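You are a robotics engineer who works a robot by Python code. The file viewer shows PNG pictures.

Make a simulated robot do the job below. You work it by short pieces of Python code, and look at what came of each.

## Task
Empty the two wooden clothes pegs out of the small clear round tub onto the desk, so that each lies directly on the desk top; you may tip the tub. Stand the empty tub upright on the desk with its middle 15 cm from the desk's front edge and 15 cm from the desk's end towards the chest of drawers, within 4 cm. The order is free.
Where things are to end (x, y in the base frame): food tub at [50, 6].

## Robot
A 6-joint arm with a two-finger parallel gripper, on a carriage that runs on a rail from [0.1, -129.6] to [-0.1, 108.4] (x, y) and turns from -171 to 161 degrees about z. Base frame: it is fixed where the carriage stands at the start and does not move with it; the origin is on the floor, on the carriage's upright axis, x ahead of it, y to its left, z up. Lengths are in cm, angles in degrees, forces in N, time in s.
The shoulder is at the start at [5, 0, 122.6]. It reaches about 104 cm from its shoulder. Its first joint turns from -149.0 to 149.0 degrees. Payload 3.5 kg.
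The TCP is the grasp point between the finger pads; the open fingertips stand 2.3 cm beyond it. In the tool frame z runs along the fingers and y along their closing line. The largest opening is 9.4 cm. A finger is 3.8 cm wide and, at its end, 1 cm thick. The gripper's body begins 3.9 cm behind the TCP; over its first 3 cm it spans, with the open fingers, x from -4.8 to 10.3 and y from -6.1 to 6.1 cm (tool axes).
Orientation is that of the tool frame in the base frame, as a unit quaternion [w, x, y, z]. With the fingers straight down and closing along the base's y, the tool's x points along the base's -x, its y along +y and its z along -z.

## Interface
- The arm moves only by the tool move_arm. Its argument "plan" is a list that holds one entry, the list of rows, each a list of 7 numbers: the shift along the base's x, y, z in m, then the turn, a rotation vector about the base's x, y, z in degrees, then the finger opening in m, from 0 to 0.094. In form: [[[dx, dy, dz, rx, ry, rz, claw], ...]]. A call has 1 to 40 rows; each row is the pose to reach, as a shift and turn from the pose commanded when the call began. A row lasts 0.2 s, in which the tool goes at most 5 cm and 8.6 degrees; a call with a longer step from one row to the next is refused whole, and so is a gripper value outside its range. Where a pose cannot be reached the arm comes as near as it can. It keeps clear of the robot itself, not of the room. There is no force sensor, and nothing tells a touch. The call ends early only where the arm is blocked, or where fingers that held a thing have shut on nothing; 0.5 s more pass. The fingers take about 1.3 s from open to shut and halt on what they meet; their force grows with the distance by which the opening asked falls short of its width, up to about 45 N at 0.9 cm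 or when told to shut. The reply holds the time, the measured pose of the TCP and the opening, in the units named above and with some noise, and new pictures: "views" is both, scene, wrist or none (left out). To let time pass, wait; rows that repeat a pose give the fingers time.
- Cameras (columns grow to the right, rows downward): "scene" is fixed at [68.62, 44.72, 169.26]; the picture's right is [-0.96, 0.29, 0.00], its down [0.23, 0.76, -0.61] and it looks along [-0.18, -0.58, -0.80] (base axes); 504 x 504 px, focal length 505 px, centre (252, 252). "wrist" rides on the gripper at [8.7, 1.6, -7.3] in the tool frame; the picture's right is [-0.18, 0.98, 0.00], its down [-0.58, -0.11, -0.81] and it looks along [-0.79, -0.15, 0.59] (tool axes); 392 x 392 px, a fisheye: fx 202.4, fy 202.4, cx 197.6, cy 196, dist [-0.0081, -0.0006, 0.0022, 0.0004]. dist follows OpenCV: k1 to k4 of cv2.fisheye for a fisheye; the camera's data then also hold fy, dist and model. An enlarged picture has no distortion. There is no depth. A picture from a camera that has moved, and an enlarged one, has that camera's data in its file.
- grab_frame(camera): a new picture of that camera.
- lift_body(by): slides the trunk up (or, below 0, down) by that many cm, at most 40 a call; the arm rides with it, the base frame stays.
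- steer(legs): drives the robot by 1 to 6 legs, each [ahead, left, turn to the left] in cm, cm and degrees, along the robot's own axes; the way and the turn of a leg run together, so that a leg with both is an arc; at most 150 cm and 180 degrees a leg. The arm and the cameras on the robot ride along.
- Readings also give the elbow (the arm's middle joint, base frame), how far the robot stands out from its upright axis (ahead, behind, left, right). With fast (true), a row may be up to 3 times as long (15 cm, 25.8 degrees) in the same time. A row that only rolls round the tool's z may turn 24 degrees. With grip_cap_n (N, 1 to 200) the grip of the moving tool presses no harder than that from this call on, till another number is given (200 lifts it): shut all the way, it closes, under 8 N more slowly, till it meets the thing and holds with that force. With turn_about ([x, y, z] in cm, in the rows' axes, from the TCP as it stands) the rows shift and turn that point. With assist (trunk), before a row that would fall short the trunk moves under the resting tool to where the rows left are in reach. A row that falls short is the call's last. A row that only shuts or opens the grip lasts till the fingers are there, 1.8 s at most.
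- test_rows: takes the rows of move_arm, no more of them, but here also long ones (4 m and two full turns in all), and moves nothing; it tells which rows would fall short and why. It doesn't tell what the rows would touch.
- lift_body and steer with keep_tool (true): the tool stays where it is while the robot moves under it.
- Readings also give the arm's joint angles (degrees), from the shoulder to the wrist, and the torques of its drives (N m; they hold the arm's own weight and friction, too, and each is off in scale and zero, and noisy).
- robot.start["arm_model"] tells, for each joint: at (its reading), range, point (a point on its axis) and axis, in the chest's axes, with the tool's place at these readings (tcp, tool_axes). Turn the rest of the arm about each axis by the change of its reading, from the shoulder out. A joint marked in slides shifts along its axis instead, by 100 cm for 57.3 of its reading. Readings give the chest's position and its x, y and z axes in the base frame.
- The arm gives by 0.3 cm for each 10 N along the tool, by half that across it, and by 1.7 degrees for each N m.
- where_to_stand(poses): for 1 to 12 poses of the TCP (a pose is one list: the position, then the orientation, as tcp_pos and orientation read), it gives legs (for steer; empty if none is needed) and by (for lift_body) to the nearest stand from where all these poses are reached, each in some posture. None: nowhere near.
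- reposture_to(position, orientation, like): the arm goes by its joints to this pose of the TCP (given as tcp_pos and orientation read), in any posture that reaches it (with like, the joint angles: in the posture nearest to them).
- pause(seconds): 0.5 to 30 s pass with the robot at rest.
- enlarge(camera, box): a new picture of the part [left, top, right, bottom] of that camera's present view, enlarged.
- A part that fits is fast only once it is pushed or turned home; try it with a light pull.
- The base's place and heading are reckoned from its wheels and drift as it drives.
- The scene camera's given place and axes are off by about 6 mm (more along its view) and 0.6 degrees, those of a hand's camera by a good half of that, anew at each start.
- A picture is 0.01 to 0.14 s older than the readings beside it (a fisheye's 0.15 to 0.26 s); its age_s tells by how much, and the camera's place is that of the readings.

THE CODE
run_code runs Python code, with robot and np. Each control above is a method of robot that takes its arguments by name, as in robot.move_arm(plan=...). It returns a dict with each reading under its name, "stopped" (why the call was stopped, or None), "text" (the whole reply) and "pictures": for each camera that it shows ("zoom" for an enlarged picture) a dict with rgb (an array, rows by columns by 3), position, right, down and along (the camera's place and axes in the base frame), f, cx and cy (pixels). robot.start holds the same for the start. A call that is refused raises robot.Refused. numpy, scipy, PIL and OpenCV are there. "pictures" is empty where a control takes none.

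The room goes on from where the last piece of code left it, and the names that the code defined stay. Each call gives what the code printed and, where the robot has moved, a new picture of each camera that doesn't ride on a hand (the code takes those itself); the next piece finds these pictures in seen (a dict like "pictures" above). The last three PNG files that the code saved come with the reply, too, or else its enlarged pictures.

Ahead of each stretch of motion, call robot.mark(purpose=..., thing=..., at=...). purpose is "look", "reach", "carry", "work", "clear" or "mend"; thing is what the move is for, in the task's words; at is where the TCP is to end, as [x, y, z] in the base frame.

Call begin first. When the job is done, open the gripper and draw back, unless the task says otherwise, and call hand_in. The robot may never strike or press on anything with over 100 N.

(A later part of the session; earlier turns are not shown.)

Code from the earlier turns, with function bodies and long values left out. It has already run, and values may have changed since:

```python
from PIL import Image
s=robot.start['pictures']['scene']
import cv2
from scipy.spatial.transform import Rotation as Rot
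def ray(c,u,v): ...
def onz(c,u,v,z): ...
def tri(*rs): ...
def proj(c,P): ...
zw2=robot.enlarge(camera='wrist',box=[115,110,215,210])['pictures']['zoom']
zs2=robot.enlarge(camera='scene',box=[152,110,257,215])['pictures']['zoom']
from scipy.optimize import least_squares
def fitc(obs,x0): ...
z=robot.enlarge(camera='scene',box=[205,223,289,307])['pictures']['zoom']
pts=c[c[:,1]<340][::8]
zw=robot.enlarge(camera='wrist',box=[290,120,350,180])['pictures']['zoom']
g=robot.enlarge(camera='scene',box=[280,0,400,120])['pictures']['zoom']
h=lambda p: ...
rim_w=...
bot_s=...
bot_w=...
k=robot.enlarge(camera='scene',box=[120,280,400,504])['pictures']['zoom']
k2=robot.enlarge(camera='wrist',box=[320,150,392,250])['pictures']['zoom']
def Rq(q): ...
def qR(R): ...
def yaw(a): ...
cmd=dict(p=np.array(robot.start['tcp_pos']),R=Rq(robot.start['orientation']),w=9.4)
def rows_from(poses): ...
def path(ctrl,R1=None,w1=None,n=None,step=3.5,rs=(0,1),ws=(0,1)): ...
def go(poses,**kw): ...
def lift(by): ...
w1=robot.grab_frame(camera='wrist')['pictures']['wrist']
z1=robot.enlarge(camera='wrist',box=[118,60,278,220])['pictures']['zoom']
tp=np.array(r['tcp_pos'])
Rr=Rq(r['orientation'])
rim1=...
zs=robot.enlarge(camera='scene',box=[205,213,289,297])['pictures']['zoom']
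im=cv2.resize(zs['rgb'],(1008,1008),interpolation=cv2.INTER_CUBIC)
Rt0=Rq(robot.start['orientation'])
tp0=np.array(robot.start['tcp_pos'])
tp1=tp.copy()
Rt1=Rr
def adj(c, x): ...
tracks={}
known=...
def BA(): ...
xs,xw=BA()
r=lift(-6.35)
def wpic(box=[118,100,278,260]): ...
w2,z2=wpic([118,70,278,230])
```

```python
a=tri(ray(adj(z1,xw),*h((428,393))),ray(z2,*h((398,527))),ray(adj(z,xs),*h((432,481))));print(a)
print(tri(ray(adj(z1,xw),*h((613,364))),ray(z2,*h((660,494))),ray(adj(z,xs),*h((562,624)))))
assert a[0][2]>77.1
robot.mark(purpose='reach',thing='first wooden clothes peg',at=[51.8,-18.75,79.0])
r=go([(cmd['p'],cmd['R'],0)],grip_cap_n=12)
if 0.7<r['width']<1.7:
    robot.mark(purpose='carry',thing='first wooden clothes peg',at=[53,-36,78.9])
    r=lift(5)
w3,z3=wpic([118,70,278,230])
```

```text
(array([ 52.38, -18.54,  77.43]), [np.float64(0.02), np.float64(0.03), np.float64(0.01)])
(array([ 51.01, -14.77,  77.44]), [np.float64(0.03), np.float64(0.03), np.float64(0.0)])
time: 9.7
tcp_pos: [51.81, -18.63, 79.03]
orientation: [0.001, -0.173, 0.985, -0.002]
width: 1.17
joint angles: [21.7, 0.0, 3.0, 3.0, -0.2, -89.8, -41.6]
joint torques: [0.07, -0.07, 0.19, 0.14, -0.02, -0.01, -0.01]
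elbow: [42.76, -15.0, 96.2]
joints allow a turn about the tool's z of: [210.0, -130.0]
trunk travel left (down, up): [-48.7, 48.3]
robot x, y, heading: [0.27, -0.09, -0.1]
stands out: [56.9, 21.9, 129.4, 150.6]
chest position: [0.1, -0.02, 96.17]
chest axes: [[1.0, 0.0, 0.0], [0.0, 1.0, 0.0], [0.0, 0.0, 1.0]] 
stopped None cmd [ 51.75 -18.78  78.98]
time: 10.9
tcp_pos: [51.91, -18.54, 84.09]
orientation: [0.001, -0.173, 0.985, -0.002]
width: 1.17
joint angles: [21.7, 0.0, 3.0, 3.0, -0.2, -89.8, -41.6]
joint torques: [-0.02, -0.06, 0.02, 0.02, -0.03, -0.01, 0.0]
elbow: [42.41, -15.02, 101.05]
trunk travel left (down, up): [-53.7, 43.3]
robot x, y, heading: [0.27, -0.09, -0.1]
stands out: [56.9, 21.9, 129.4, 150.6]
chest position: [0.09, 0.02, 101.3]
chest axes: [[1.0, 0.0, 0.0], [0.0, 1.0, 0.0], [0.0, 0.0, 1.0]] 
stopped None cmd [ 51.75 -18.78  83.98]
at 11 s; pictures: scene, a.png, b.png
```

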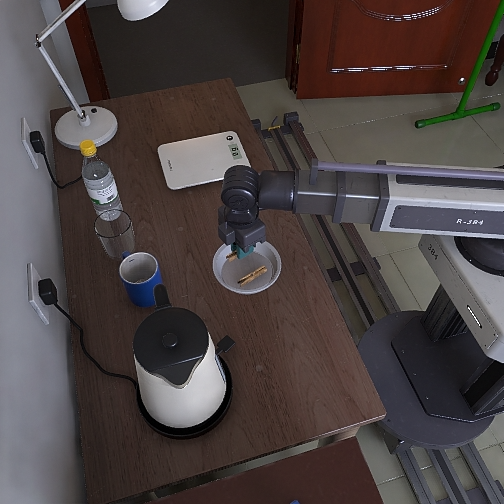

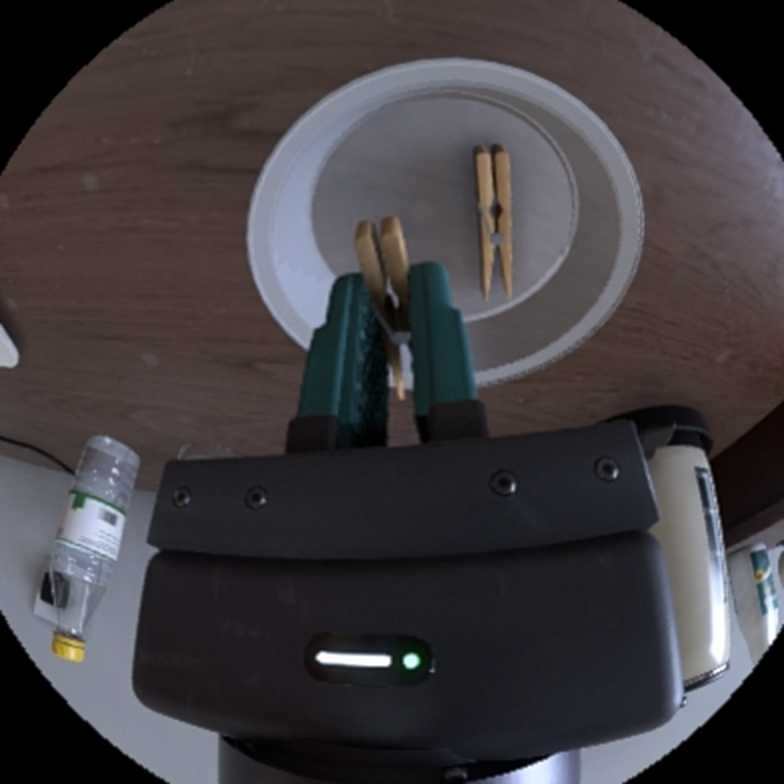

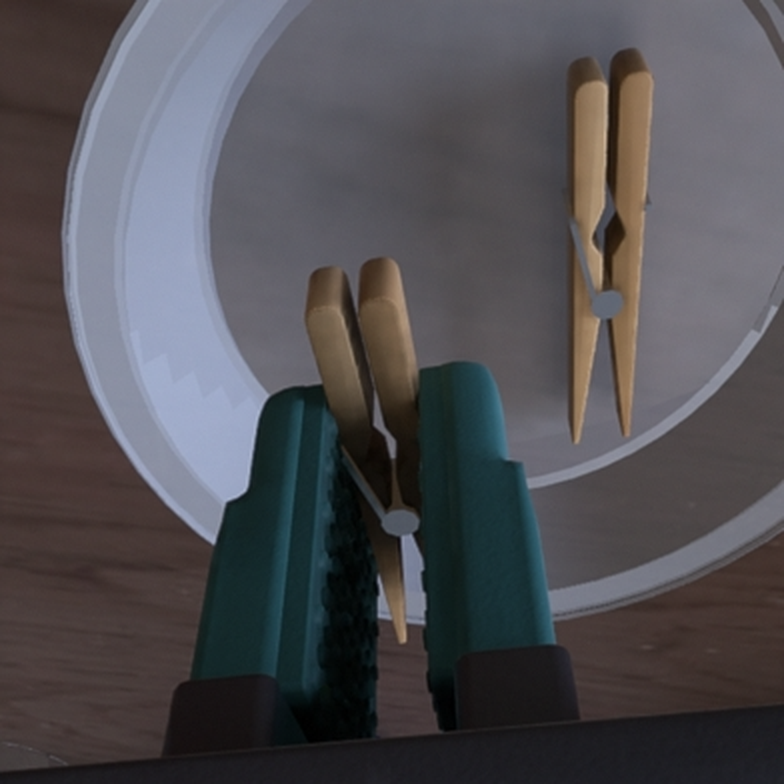

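```python
r=go(path([[53,-36,cmd['p'][2]]],step=4))
r=lift(-5.2)
w4,z4=wpic([118,70,278,230]);Image.fromarray(z4['rgb']).save('c.png')
robot.mark(purpose='clear',thing='first wooden clothes peg',at=[53,-36,83.5])
r=go([(cmd['p'],cmd['R'],3.2)])
r=lift(4.7)
robot.mark(purpose='reach',thing='second wooden clothes peg',at=[50.45,-15.0,79.0])
r=go(path([[50.45,-15.05,cmd['p'][2]]],step=4.4))
w5,z5=wpic([118,60,278,220])
print(onz(z5,*h((428,393)),77.43))
```

```text
time: 12.7
tcp_pos: [53.21, -36.08, 84.07]
orientation: [0.001, -0.173, 0.985, -0.002]
width: 1.17
joint angles: [36.8, 0.0, 5.7, 5.7, -0.1, -89.8, -56.7]
joint torques: [-0.44, -0.08, -0.36, -0.28, -0.13, 0.08, 0.05]
elbow: [45.37, -30.14, 101.43]
joints allow a turn about the tool's z of: [220.0, -110.0]
trunk travel left (down, up): [-53.7, 43.3]
robot x, y, heading: [0.27, -0.09, -0.1]
stands out: [58.3, 21.8, 129.4, 150.6]
chest position: [0.09, 0.02, 101.3]
chest axes: [[1.0, 0.0, 0.0], [0.0, 1.0, 0.0], [0.0, 0.0, 1.0]] 
stopped None cmd [ 53.   -36.    83.98]
time: 14.0
tcp_pos: [53.09, -36.14, 78.81]
orientation: [0.001, -0.173, 0.985, -0.002]
width: 1.17
joint angles: [36.8, 0.0, 5.7, 5.7, -0.1, -89.8, -56.7]
joint torques: [-0.02, -0.04, -0.01, -0.05, -0.05, -0.01, 0.0]
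elbow: [44.93, -29.93, 96.34]
trunk travel left (down, up): [-48.5, 48.5]
robot x, y, heading: [0.27, -0.09, -0.1]
stands out: [58.3, 21.8, 129.4, 150.6]
chest position: [-0.01, 0.0, 96.03]
chest axes: [[1.0, 0.0, 0.0], [0.0, 1.0, 0.0], [0.0, 0.0, 1.0]] 
stopped None cmd [ 53.   -36.    78.78]
time: 14.7
tcp_pos: [53.13, -35.92, 78.84]
orientation: [0.001, -0.173, 0.985, -0.002]
width: 3.14
joint angles: [36.8, 0.0, 5.7, 5.7, -0.1, -89.8, -56.7]
joint torques: [-0.02, -0.06, 0.01, -0.22, -0.06, -0.01, -0.02]
elbow: [44.86, -29.87, 96.2]
joints allow a turn about the tool's z of: [230.0, -110.0]
trunk travel left (down, up): [-48.5, 48.5]
robot x, y, heading: [0.27, -0.09, -0.1]
stands out: [58.3, 21.8, 129.4, 150.6]
chest position: [-0.03, -0.04, 95.84]
chest axes: [[1.0, 0.0, 0.0], [0.0, 1.0, 0.0], [0.0, 0.0, 1.0]] 
stopped None cmd [ 53.   -36.    78.78]
time: 15.9
tcp_pos: [53.21, -36.09, 83.43]
orientation: [0.001, -0.173, 0.985, -0.002]
width: 3.14
joint angles: [36.8, 0.0, 5.7, 5.7, -0.1, -89.8, -56.7]
joint torques: [-0.02, -0.05, 0.06, 0.18, -0.03, 0.01, -0.02]
elbow: [44.95, -29.96, 100.78]
trunk travel left (down, up): [-53.2, 43.8]
robot x, y, heading: [0.27, -0.09, -0.1]
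stands out: [58.3, 21.9, 129.4, 150.6]
chest position: [-0.1, -0.01, 100.66]
chest axes: [[1.0, 0.0, 0.0], [0.0, 1.0, 0.0], [0.0, 0.0, 1.0]] 
stopped None cmd [ 53.   -36.    83.48]
time: 17.8
tcp_pos: [50.56, -15.02, 83.53]
orientation: [0.001, -0.173, 0.985, -0.003]
width: 3.14
joint angles: [18.2, 0.0, 2.2, 2.2, -0.3, -89.8, -38.1]
joint torques: [0.39, -0.05, 0.22, 0.28, 0.07, -0.07, -0.07]
elbow: [41.05, -11.73, 100.5]
joints allow a turn about the tool's z of: [210.0, -130.0]
trunk travel left (down, up): [-53.2, 43.8]
robot x, y, heading: [0.27, -0.09, -0.1]
stands out: [55.5, 21.8, 129.4, 150.6]
chest position: [-0.1, -0.01, 100.66]
chest axes: [[1.0, 0.0, 0.0], [0.0, 1.0, 0.0], [0.0, 0.0, 1.0]] 
stopped None cmd [ 50.45 -15.05  83.48]
[ 50.28 -14.44  77.43]
at 18 s; pictures: scene, c.png, a.png, b.png
```

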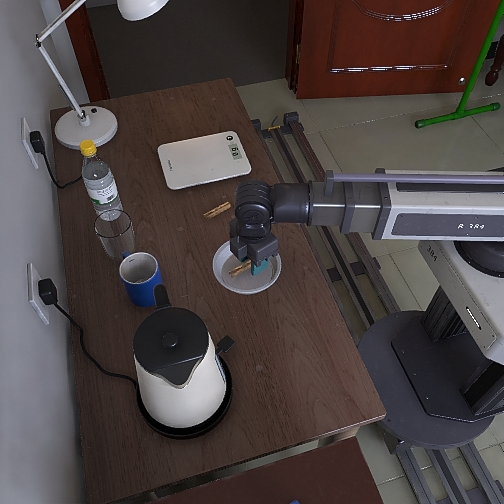

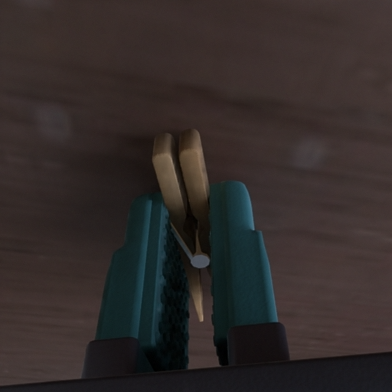

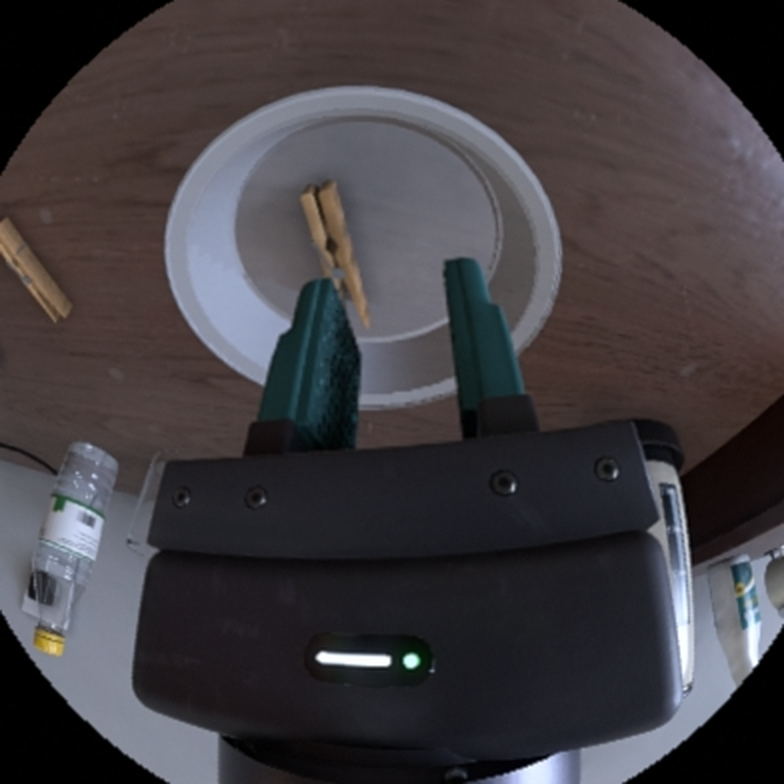

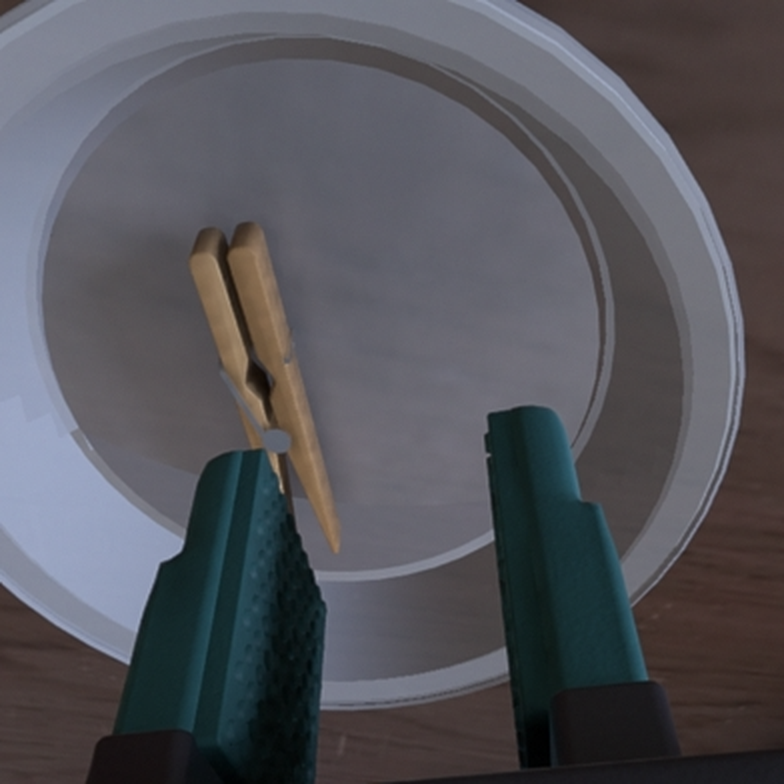

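```python
for p in [(276,440),(337,552),(204,258),(243,252)]: print(onz(z5,*h(p),77.4))
rim5=[h(p) for p in [(164,250),(185,180),(240,122),(300,95),(365,86),(440,100),(510,146),(562,260),(540,320),(380,409),(200,332)]]
P=np.array([onz(w5,*p,79.33)[:2] for p in rim5]);o=least_squares(lambda x:np.hypot(*(P-x[:2]).T)-x[2],[50,-15,7]);print(o.x,np.std(o.fun))
w6,z6=wpic([118,60,278,220])
zs=robot.enlarge(camera='scene',box=[190,190,300,300])['pictures']['zoom']
Image.fromarray(zs['rgb']).resize((1008,1008),Image.LANCZOS).save('c.png')
```

```text
[ 51.89 -17.3   77.4 ]
[ 54.85 -15.71  77.4 ]
[ 48.42 -18.67  77.4 ]
[ 48.21 -18.02  77.4 ]
[ 51.19 -16.41   7.4 ] 0.08813143678625
at 18 s; pictures: a.png, b.png, c.png
```

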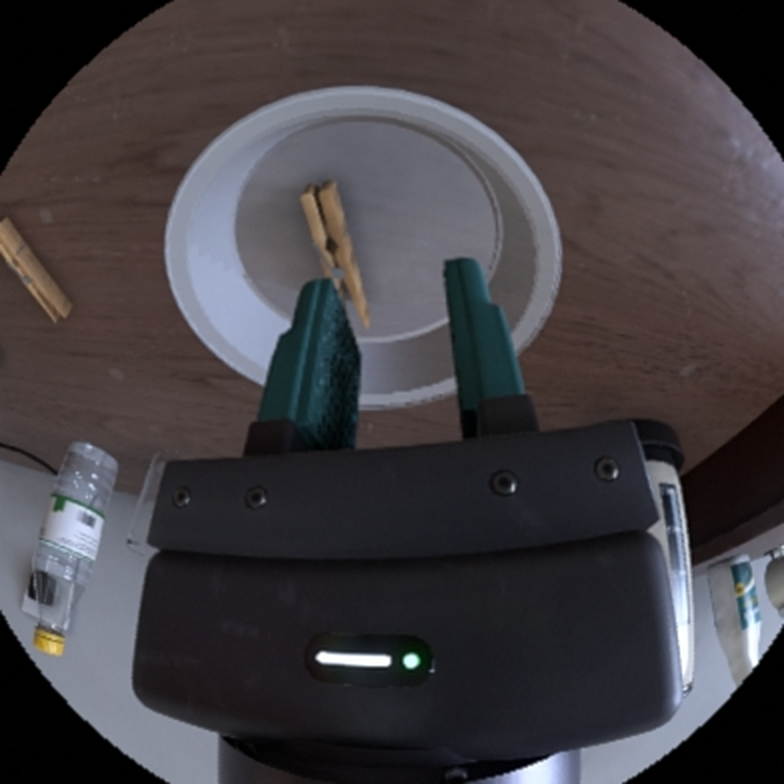

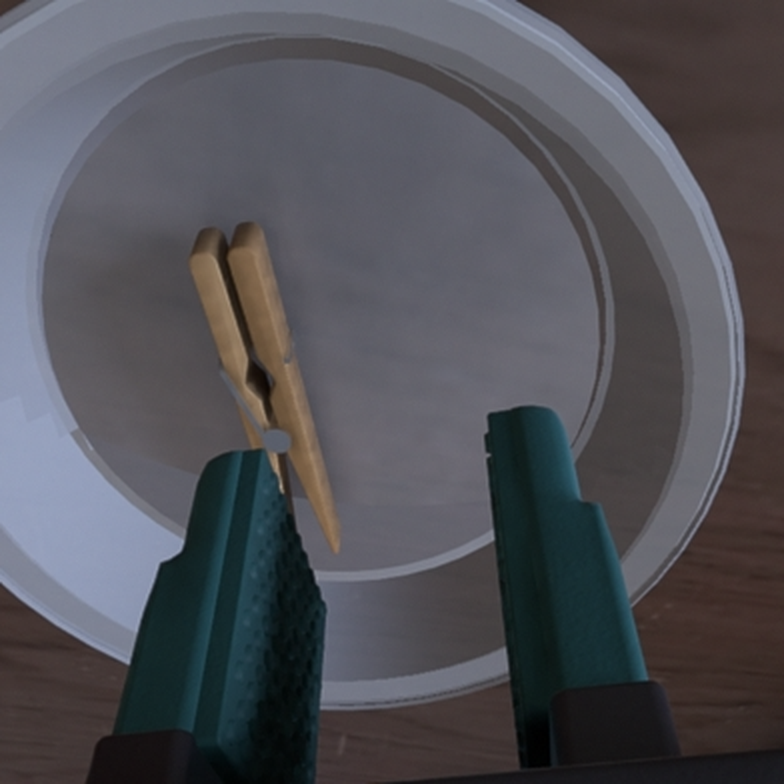

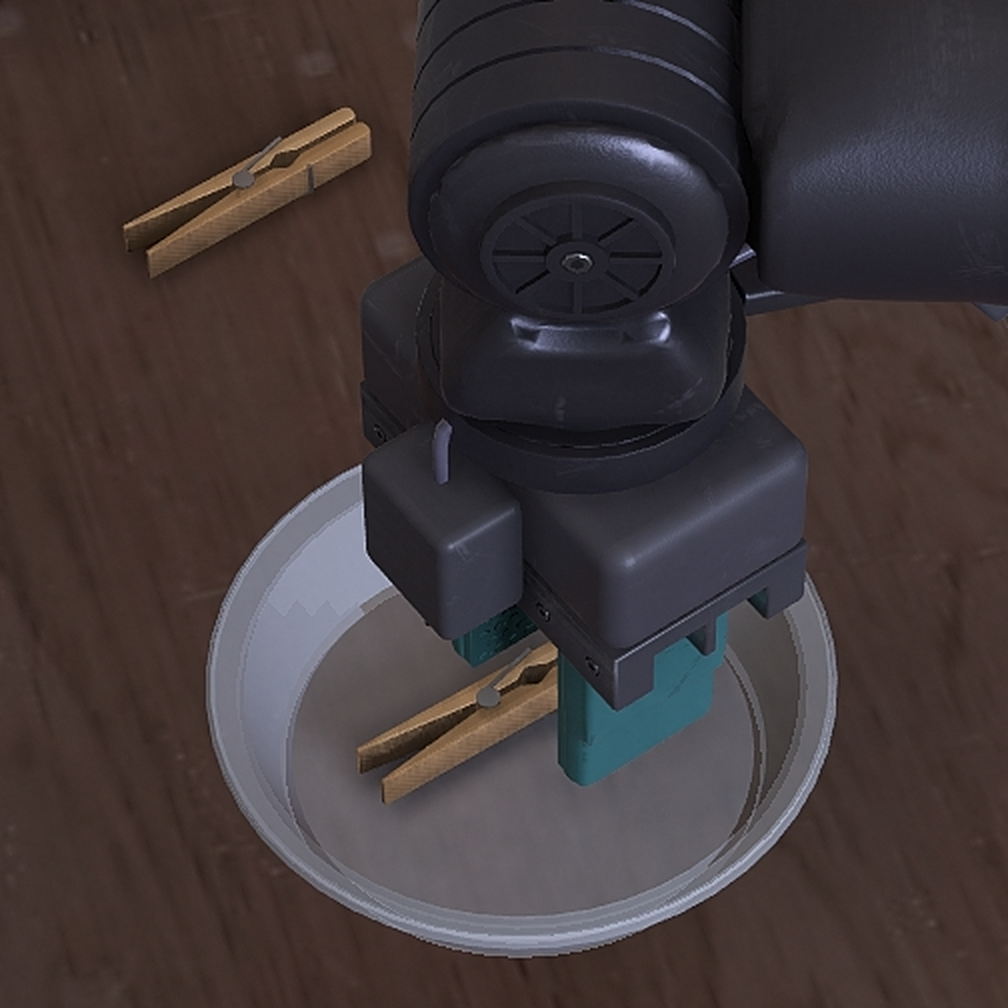

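```python
zsa=adj(zs,xs)
c_s=onz(zsa,*h((488,697)),77.43);c_w=onz(z6,*h((276,440)),77.43);print(c_s,c_w,onz(zsa,*h((359,748)),77.36),onz(zsa,*h((383,779)),77.36))
gp=(c_s+c_w)/2-0.55*np.array([.94,.34,0])-[.1,.1,0]
robot.mark(purpose='reach',thing='second wooden clothes peg',at=[float(gp[0]),float(gp[1]),79.0])
r=go(path([[gp[0],gp[1],cmd['p'][2]]],n=3))
r=lift(-4.5)
w7,z7=wpic([118,70,278,230])
```

```text
[ 52.14 -17.63  77.43] [ 51.86 -17.3   77.43] [ 55.52 -17.15  77.36] [ 55.2  -16.11  77.36]
time: 18.8
tcp_pos: [51.39, -17.66, 83.53]
orientation: [0.001, -0.173, 0.985, -0.002]
width: 3.14
joint angles: [20.9, 0.0, 2.8, 2.8, -0.1, -89.9, -40.8]
joint torques: [0.04, -0.07, -0.35, -0.29, -0.13, 0.07, -0.02]
elbow: [41.91, -13.98, 100.59]
joints allow a turn about the tool's z of: [210.0, -130.0]
trunk travel left (down, up): [-53.2, 43.8]
robot x, y, heading: [0.27, -0.09, -0.1]
stands out: [56.4, 21.8, 129.4, 150.6]
chest position: [-0.1, -0.01, 100.66]
chest axes: [[1.0, 0.0, 0.0], [0.0, 1.0, 0.0], [0.0, 0.0, 1.0]] 
stopped None cmd [ 51.38 -17.75  83.48]
time: 19.9
tcp_pos: [51.43, -17.8, 79.0]
orientation: [0.001, -0.173, 0.985, -0.003]
width: 3.14
joint angles: [20.9, 0.0, 2.7, 2.7, -0.2, -89.8, -40.8]
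joint torques: [0.04, -0.05, -0.08, -0.03, -0.02, -0.02, 0.0]
elbow: [42.15, -13.98, 96.1]
trunk travel left (down, up): [-48.7, 48.3]
robot x, y, heading: [0.27, -0.09, -0.1]
stands out: [56.4, 21.9, 129.4, 150.6]
chest position: [0.0, 0.04, 96.13]
chest axes: [[1.0, 0.0, 0.0], [0.0, 1.0, 0.0], [0.0, 0.0, 1.0]] 
stopped None cmd [ 51.38 -17.75  78.98]
at 20 s; pictures: scene, a.png, b.png
```

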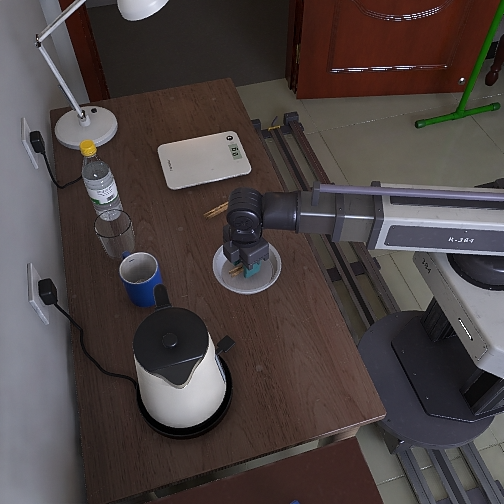

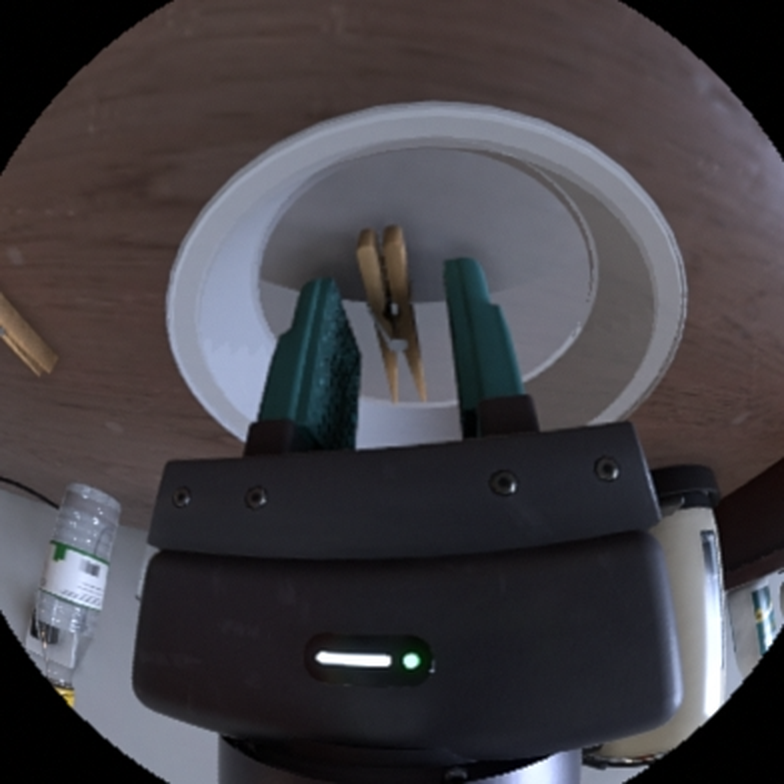

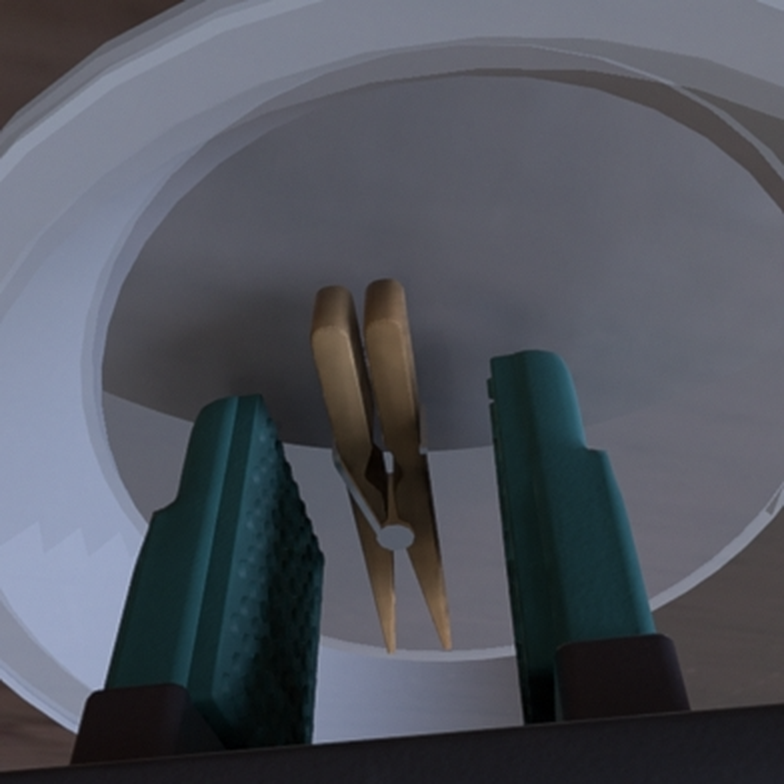

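```python
r=go([(cmd['p'],cmd['R'],0)],grip_cap_n=12)
assert 0.7<r['width']<1.7
robot.mark(purpose='carry',thing='second wooden clothes peg',at=[51.5,-31,78.8])
r=lift(4.5)
assert 0.7<r['width']<1.7
w8,z8=wpic([118,70,278,230]);Image.fromarray(w8['rgb']).resize((784,784),Image.LANCZOS).save('c.png')
r=go(path([[51.5,-31,cmd['p'][2]]],step=4))
assert r['stopped'] is None
r=lift(-4.7)
robot.mark(purpose='clear',thing='second wooden clothes peg',at=[51.5,-31,84])
r=go([(cmd['p'],cmd['R'],3.2)])
r=lift(5.2)
w9,z9=wpic([210,40,380,210])
```

```text
time: 21.9
tcp_pos: [51.43, -17.8, 79.01]
orientation: [0.001, -0.173, 0.985, -0.002]
width: 1.16
joint angles: [20.9, 0.0, 2.7, 2.7, -0.2, -89.9, -40.8]
joint torques: [-0.01, -0.03, 0.27, -0.01, -0.03, 0.0, 0.0]
elbow: [42.15, -13.98, 96.1]
joints allow a turn about the tool's z of: [210.0, -130.0]
trunk travel left (down, up): [-48.7, 48.3]
robot x, y, heading: [0.27, -0.09, -0.1]
stands out: [56.4, 21.8, 129.4, 150.6]
chest position: [0.0, 0.04, 96.14]
chest axes: [[1.0, 0.0, 0.0], [0.0, 1.0, 0.0], [0.0, 0.0, 1.0]] 
stopped None cmd [ 51.38 -17.75  78.98]
time: 22.9
tcp_pos: [51.3, -17.66, 83.41]
orientation: [0.001, -0.173, 0.985, -0.002]
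width: 1.15
joint angles: [20.9, 0.0, 2.7, 2.7, -0.2, -89.9, -40.8]
joint torques: [-0.08, -0.04, 0.17, 0.0, -0.02, 0.0, 0.0]
elbow: [42.01, -14.07, 100.86]
trunk travel left (down, up): [-53.2, 43.8]
robot x, y, heading: [0.27, -0.09, -0.1]
stands out: [56.4, 21.9, 129.4, 150.6]
chest position: [0.05, 0.06, 100.7]
chest axes: [[1.0, 0.0, 0.0], [0.0, 1.0, 0.0], [0.0, 0.0, 1.0]] 
stopped None cmd [ 51.38 -17.75  83.48]
time: 24.4
tcp_pos: [51.28, -30.94, 83.48]
orientation: [0.001, -0.173, 0.985, -0.002]
width: 1.15
joint angles: [33.7, 0.0, 4.5, 4.5, -0.1, -89.8, -53.6]
joint torques: [-0.32, -0.06, 0.0, -0.15, -0.13, 0.07, 0.05]
elbow: [42.93, -25.32, 100.59]
joints allow a turn about the tool's z of: [220.0, -110.0]
trunk travel left (down, up): [-53.2, 43.8]
robot x, y, heading: [0.27, -0.09, -0.1]
stands out: [56.5, 21.8, 129.4, 150.6]
chest position: [0.05, 0.06, 100.65]
chest axes: [[1.0, 0.0, 0.0], [0.0, 1.0, 0.0], [0.0, 0.0, 1.0]] 
stopped None cmd [ 51.5  -31.    83.48]
time: 25.4
tcp_pos: [51.45, -31.04, 78.72]
orientation: [0.001, -0.173, 0.985, -0.003]
width: 1.15
joint angles: [33.7, 0.0, 4.5, 4.5, -0.2, -89.8, -53.6]
joint torques: [-0.03, -0.06, -0.01, -0.19, -0.03, -0.01, -0.01]
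elbow: [43.04, -25.25, 95.95]
trunk travel left (down, up): [-48.5, 48.5]
robot x, y, heading: [0.27, -0.09, -0.1]
stands out: [56.5, 21.9, 129.4, 150.6]
chest position: [-0.0, 0.06, 95.89]
chest axes: [[1.0, 0.0, 0.0], [0.0, 1.0, 0.0], [0.0, 0.0, 1.0]] 
stopped None cmd [ 51.5  -31.    78.78]
time: 26.1
tcp_pos: [51.44, -30.92, 78.78]
orientation: [0.001, -0.173, 0.985, -0.003]
width: 3.23
joint angles: [33.7, 0.0, 4.5, 4.5, -0.2, -89.8, -53.6]
joint torques: [-0.02, -0.05, 0.0, -0.19, -0.07, -0.01, 0.0]
elbow: [43.24, -25.24, 95.89]
joints allow a turn about the tool's z of: [220.0, -110.0]
trunk travel left (down, up): [-48.5, 48.5]
robot x, y, heading: [0.27, -0.09, -0.1]
stands out: [56.5, 21.9, 129.4, 150.6]
chest position: [0.0, -0.05, 95.87]
chest axes: [[1.0, 0.0, 0.0], [0.0, 1.0, 0.0], [0.0, 0.0, 1.0]] 
stopped None cmd [ 51.5  -31.    78.78]
time: 27.3
tcp_pos: [51.41, -30.98, 84.06]
orientation: [0.001, -0.173, 0.985, -0.003]
width: 3.23
joint angles: [33.6, 0.0, 4.5, 4.5, -0.2, -89.8, -53.6]
joint torques: [0.07, -0.06, 0.02, 0.12, -0.03, -0.01, 0.0]
elbow: [43.34, -25.35, 101.31]
trunk travel left (down, up): [-53.7, 43.3]
robot x, y, heading: [0.27, -0.09, -0.1]
stands out: [56.5, 21.9, 129.4, 150.6]
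chest position: [-0.01, 0.06, 101.28]
chest axes: [[1.0, 0.0, 0.0], [0.0, 1.0, 0.0], [0.0, 0.0, 1.0]] 
stopped None cmd [ 51.5  -31.    83.98]
at 27 s; pictures: scene, c.png, a.png, b.png
```

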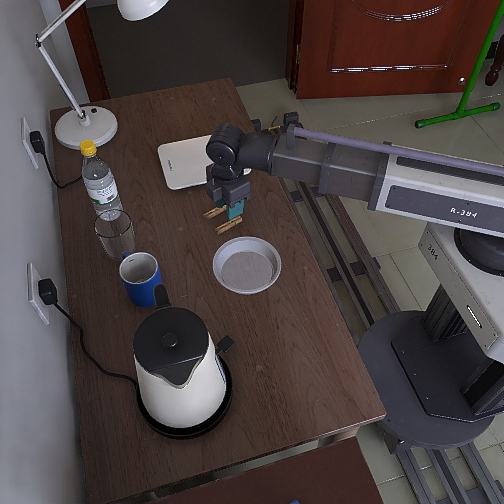

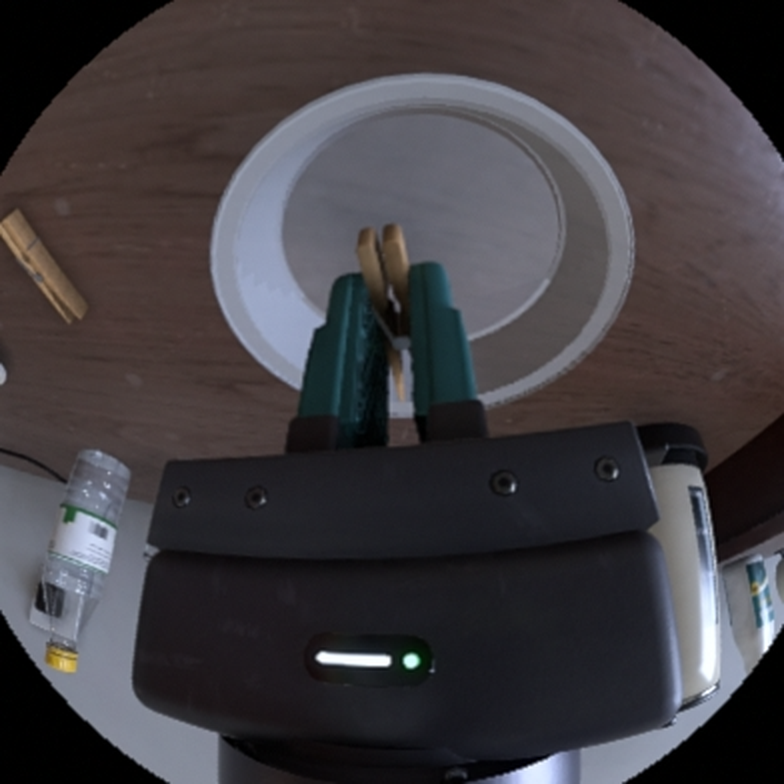

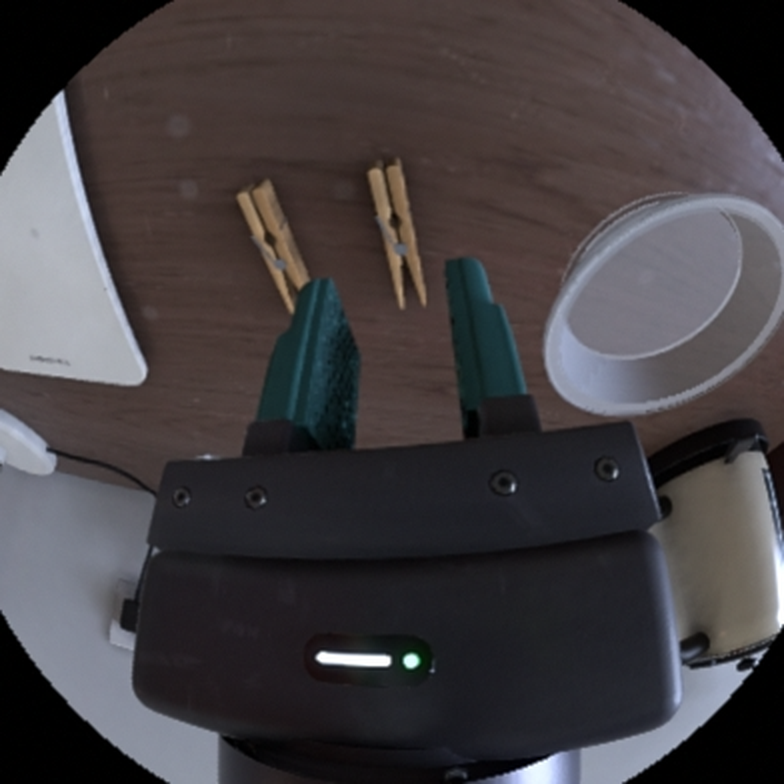

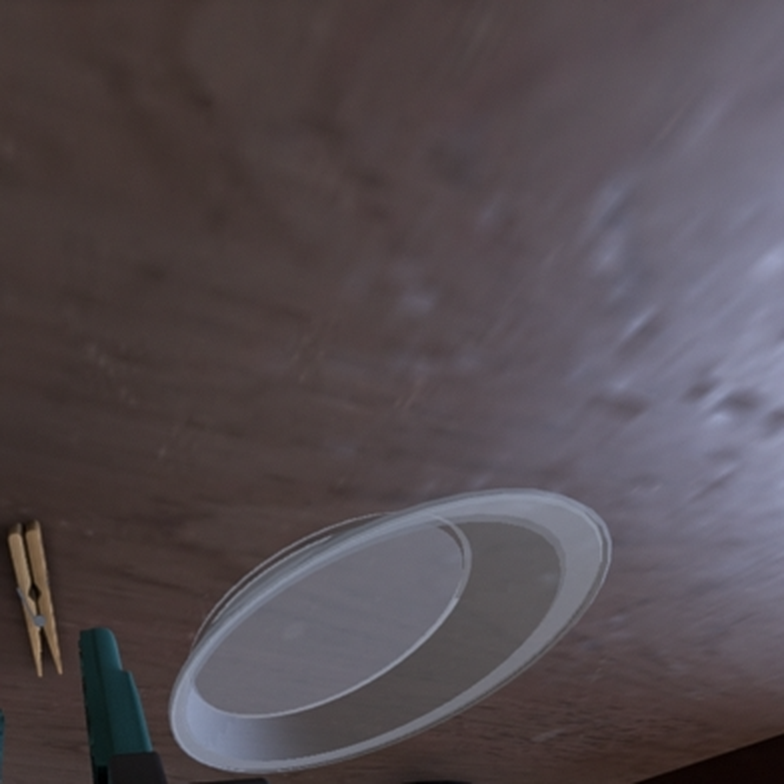

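```python
def tubfit(box,zz=79.33,frac=.68):
    zt=robot.enlarge(camera='scene',box=box)['pictures']['zoom'];im=zt['rgb'].astype(int)
    m=cv2.morphologyEx(((im[...,2]-im[...,0])>0).astype(np.uint8),cv2.MORPH_OPEN,np.ones((3,3)))
    c=max(cv2.findContours(m,cv2.RETR_EXTERNAL,cv2.CHAIN_APPROX_NONE)[0],key=cv2.contourArea)[:,0]
    pp=c[c[:,1]<c[:,1].min()+frac*np.ptp(c[:,1])][::8];za=adj(zt,xs)
    P=np.array([onz(za,*p,zz)[:2] for p in pp]);o=least_squares(lambda x:np.hypot(*(P-x[:2]).T)-x[2],[*P.mean(0),7])
    return o.x,np.std(o.fun),zt
print(tubfit([205,223,289,307])[:2])
P=np.array([onz(z9,*h(p),79.33)[:2] for p in [(169,715),(190,757),(255,773),(340,758),(450,712),(560,633),(611,550),(580,503),(515,488)]])
o=least_squares(lambda x:np.hypot(*(P-x[:2]).T)-x[2],[50,-15,7]);print(o.x,np.std(o.fun))
print('switch',tri(ray(adj(k,xs),208,213),ray(adj(k2,xw),171,110)),'corner',onz(adj(k,xs),479,344,76.25),onz(adj(s,xs),231,78,76.25),onz(adj(k,xs),30,481,76.25))
Rg=Rot.from_euler('x',32,degrees=True)*yaw(0);print(Rg.apply([0,0,1]))
def level(poses):
    zw_=cmd['p'][2]-17.2*cmd['R'].apply([0,0,1])[2]
    return [(np.array([p[0],p[1],zw_+17.2*R.apply([0,0,1])[2]]),R,w_) for p,R,w_ in poses]
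PT=level(path([[51.45,-16.7-7.47-0.7,cmd['p'][2]]],Rg,n=8))
print(PT[-1][0],robot.test_rows(plan=[rows_from(PT)])['text'])
```

```text
(array([ 51.53, -16.76,   7.48]), np.float64(0.025715111097346467))
[ 51.45 -16.94   7.46] 0.10655276176590231
switch (array([59.2 ,  1.16, 80.23]), [np.float64(0.08), np.float64(0.08)]) corner [36.15 21.65 76.25] [ 35.57 -87.82  76.25] [82.32 21.13 76.25]
[ 0.    0.53 -0.85]
[ 51.45 -24.87  86.59] every row is in reach
at 27 s; pictures: scene, 070_zoom.png
```

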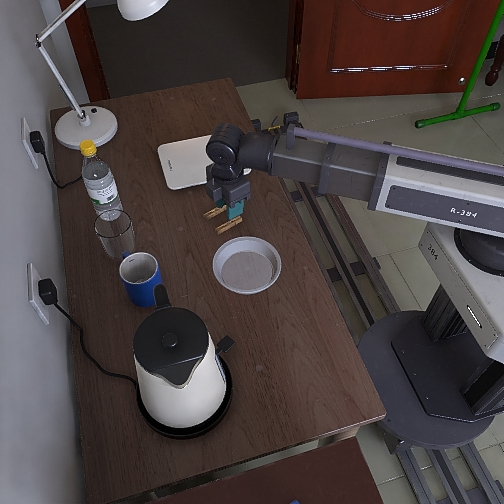

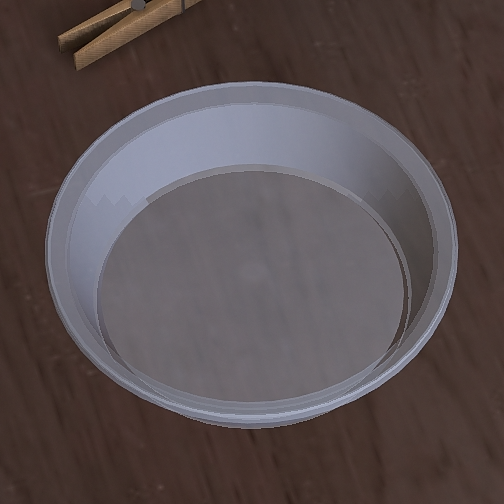

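```python
robot.mark(purpose='reach',thing='small clear round tub',at=[51.5,-24.25,79.9])
r=go(level(path([[51.5,-24.95,cmd['p'][2]]],Rg,n=8)))
assert r['stopped'] is None and abs(r['tcp_pos'][1]+24.95)<.4 and abs(r['tcp_pos'][2]-86.59)<.3
r=lift(-6.7)
w10,z10=wpic([118,70,278,230])
zs=robot.enlarge(camera='scene',box=[195,195,300,300])['pictures']['zoom']
Image.fromarray(zs['rgb']).save('c.png')
```

```text
time: 29.4
tcp_pos: [51.44, -24.98, 86.61]
orientation: [-0.001, 0.001, 0.961, 0.275]
width: 3.23
joint angles: [36.2, 0.0, 5.0, 5.0, 26.7, -108.2, -31.6]
joint torques: [0.34, -0.06, 0.2, 0.16, 0.68, -0.36, 0.05]
elbow: [43.56, -28.0, 101.18]
joints allow a turn about the tool's z of: [10.0, -140.0]
trunk travel left (down, up): [-53.7, 43.3]
robot x, y, heading: [0.27, -0.09, -0.1]
stands out: [56.5, 21.9, 129.4, 150.6]
chest position: [-0.01, 0.06, 101.29]
chest axes: [[1.0, 0.0, 0.0], [0.0, 1.0, 0.0], [0.0, 0.0, 1.0]] 
stopped None cmd [ 51.5  -24.95  86.59]
time: 30.8
tcp_pos: [51.39, -24.82, 79.8]
orientation: [0.0, -0.001, 0.962, 0.274]
width: 3.23
joint angles: [36.2, 0.0, 5.0, 5.0, 26.6, -108.2, -31.9]
joint torques: [-0.18, -0.08, -0.09, 0.02, 0.57, -0.22, 0.01]
elbow: [43.45, -28.16, 94.61]
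trunk travel left (down, up): [-47.0, 50.0]
robot x, y, heading: [0.27, -0.09, -0.1]
stands out: [56.5, 21.8, 129.4, 150.6]
chest position: [0.03, 0.01, 94.56]
chest axes: [[1.0, 0.0, 0.0], [0.0, 1.0, 0.0], [0.0, 0.0, 1.0]] 
stopped None cmd [ 51.5  -24.95  79.89]
at 31 s; pictures: scene, a.png, b.png, c.png
```

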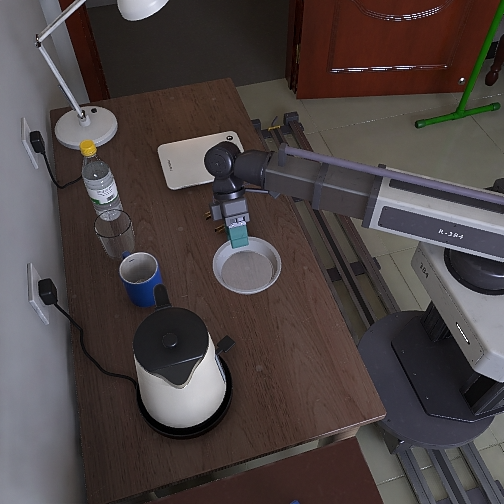

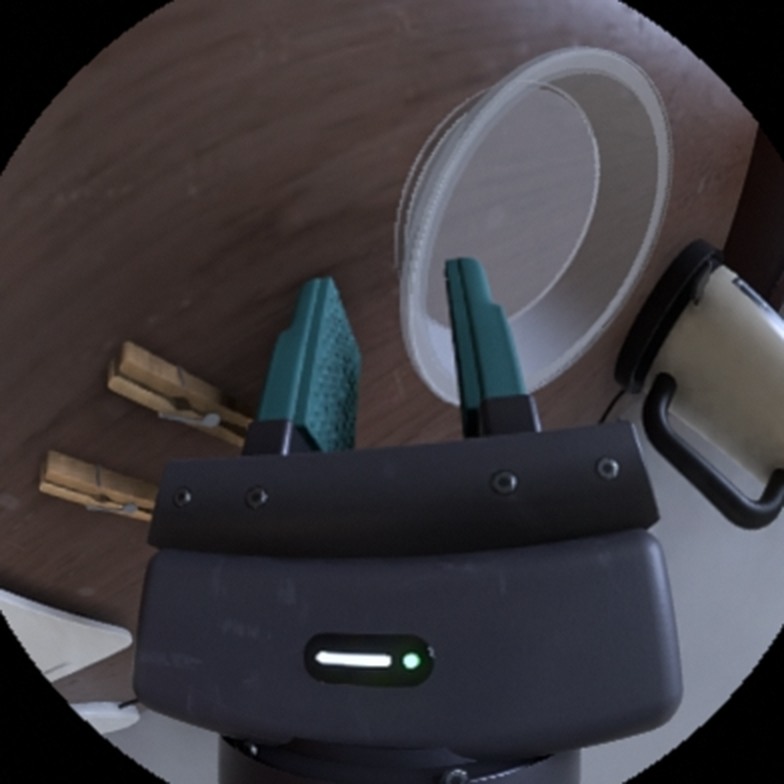

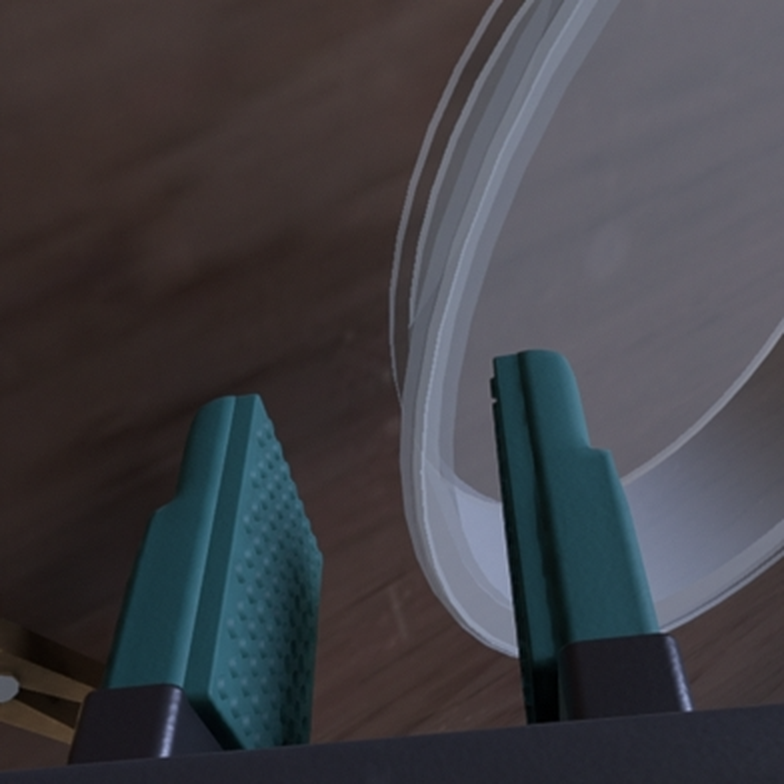

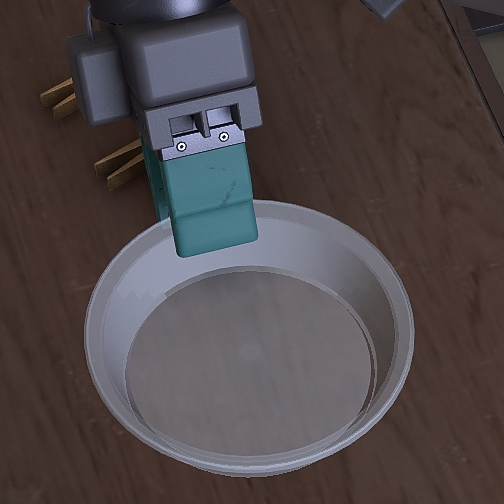

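```python
p=cmd['p'].copy()
r=go([(p+[0,.4,0],Rg,2.8),(p+[0,.7,0],Rg,2.2),(p+[0,.7,0],Rg,0)],grip_cap_n=18)
print(tubfit([205,223,289,307])[:2])
w11,z11=wpic([118,70,278,230]);Image.fromarray(w11['rgb']).resize((784,784),Image.LANCZOS).save('c.png')
if r['width']>0.1:
    robot.mark(purpose='carry',thing='small clear round tub',at=[50.4,-1.2,79.9])
    r=lift(3)
    w12,z12=wpic([170,10,370,210])
```

```text
time: 32.6
tcp_pos: [51.4, -24.2, 79.98]
orientation: [0.0, -0.001, 0.961, 0.275]
width: 0.99
joint angles: [35.7, 0.0, 4.9, 4.9, 26.8, -108.0, -31.4]
joint torques: [0.02, -0.06, 0.0, 0.18, 0.53, -0.28, 0.0]
elbow: [43.36, -27.7, 94.74]
joints allow a turn about the tool's z of: [10.0, -140.0]
trunk travel left (down, up): [-47.0, 50.0]
robot x, y, heading: [0.27, -0.09, -0.1]
stands out: [56.5, 21.9, 129.4, 150.6]
chest position: [0.03, 0.01, 94.56]
chest axes: [[1.0, 0.0, 0.0], [0.0, 1.0, 0.0], [0.0, 0.0, 1.0]] 
stopped None cmd [ 51.5  -24.25  79.89]
(array([ 51.38, -19.41,   7.34]), np.float64(1.3828220309080521))
time: 33.5
tcp_pos: [51.48, -24.28, 82.95]
orientation: [0.0, -0.001, 0.962, 0.274]
width: 0.95
joint angles: [35.7, 0.0, 4.9, 4.9, 26.7, -107.9, -31.4]
joint torques: [-0.34, -0.03, 0.18, -0.12, 0.58, -0.31, 0.01]
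elbow: [43.13, -27.25, 97.24]
trunk travel left (down, up): [-50.0, 47.0]
robot x, y, heading: [0.27, -0.09, -0.1]
stands out: [56.5, 21.9, 129.4, 150.6]
chest position: [0.04, -0.04, 97.54]
chest axes: [[1.0, 0.0, 0.0], [0.0, 1.0, 0.0], [0.0, 0.0, 1.0]] 
stopped None cmd [ 51.5  -24.25  82.89]
at 34 s; pictures: scene, c.png, a.png, b.png
```

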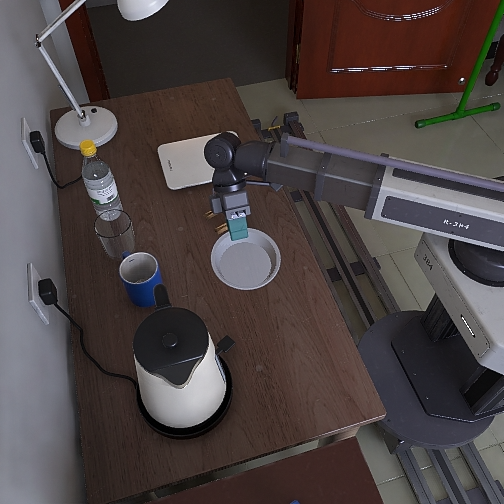

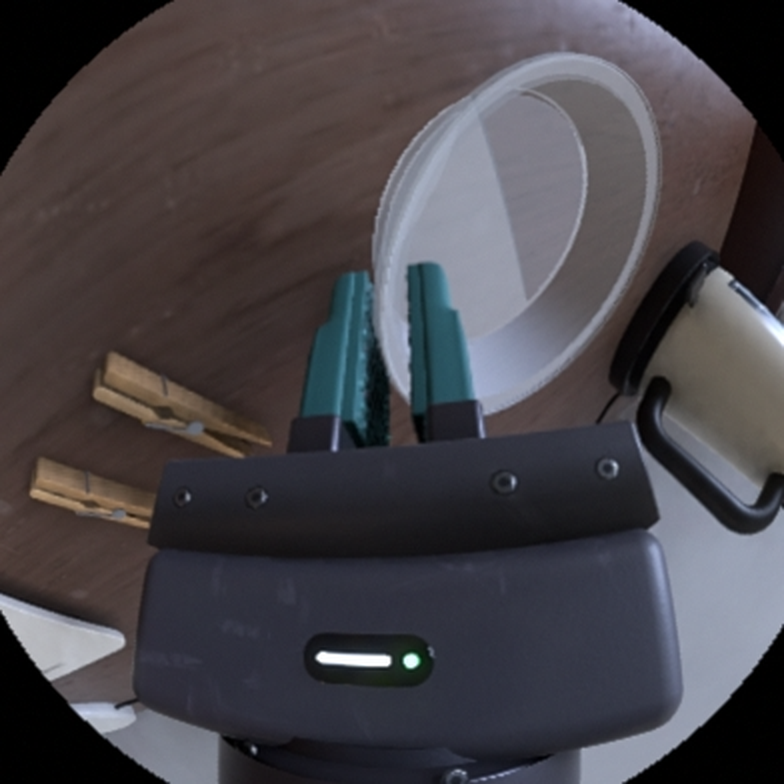

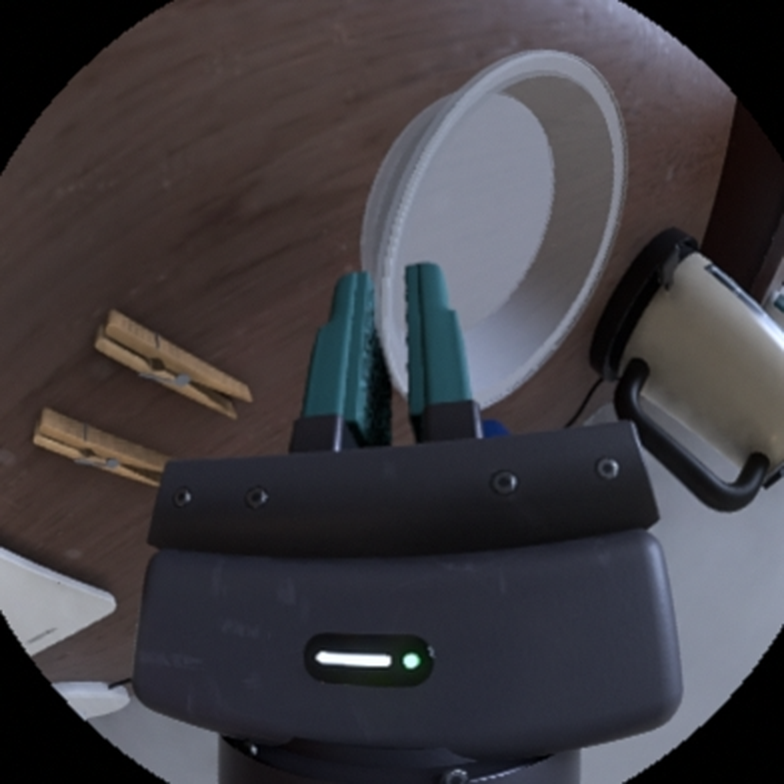

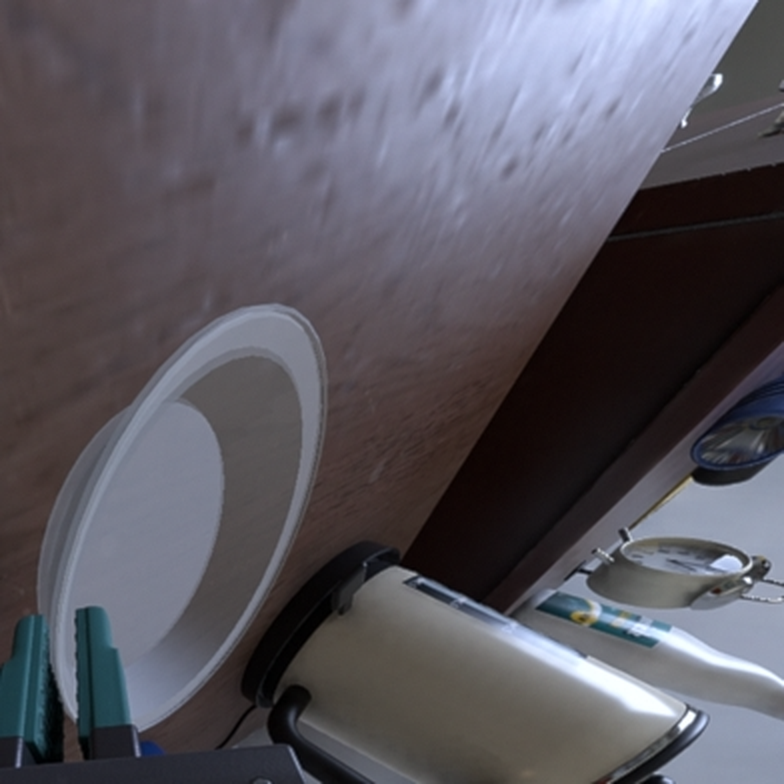

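```python
def tubpose(box,wc,wp,c0):
    zt=robot.enlarge(camera='scene',box=box)['pictures']['zoom'];im=zt['rgb'].astype(int)
    m=cv2.morphologyEx(((im[...,2]-im[...,0])>0).astype(np.uint8),cv2.MORPH_OPEN,np.ones((3,3)))
    c=max(cv2.findContours(m,cv2.RETR_EXTERNAL,cv2.CHAIN_APPROX_NONE)[0],key=cv2.contourArea)[:,0]
    pp=c[(c[:,1]>190)|(c[:,0]>300)][::15]
    rs=[ray(adj(zt,xs),*p) for p in pp]+[ray(wc,*h(p)) for p in wp]*3
    def res(x):
        n=Rot.from_rotvec([x[3],x[4],0],degrees=True).apply([0,0,1])
        return [np.linalg.norm(o+d*((x[:3]-o)@n)/(d@n)-x[:3])-7.48 for o,d in rs]
    o=least_squares(res,[*c0,0,0],loss='soft_l1',f_scale=.1);print(o.x,np.std(o.fun));return o.x
tx=tubpose([203,215,287,299],w12,[(545,50),(590,64),(620,110),(628,170),(615,250),(580,320),(530,378),(485,410),(490,66),(452,95)],[51.5,-16.8,81.5])
```

```text
[ 51.69 -16.73  81.44  -7.01  -0.84] 0.10545424715393524
at 34 s; pictures: 087_zoom.png
```

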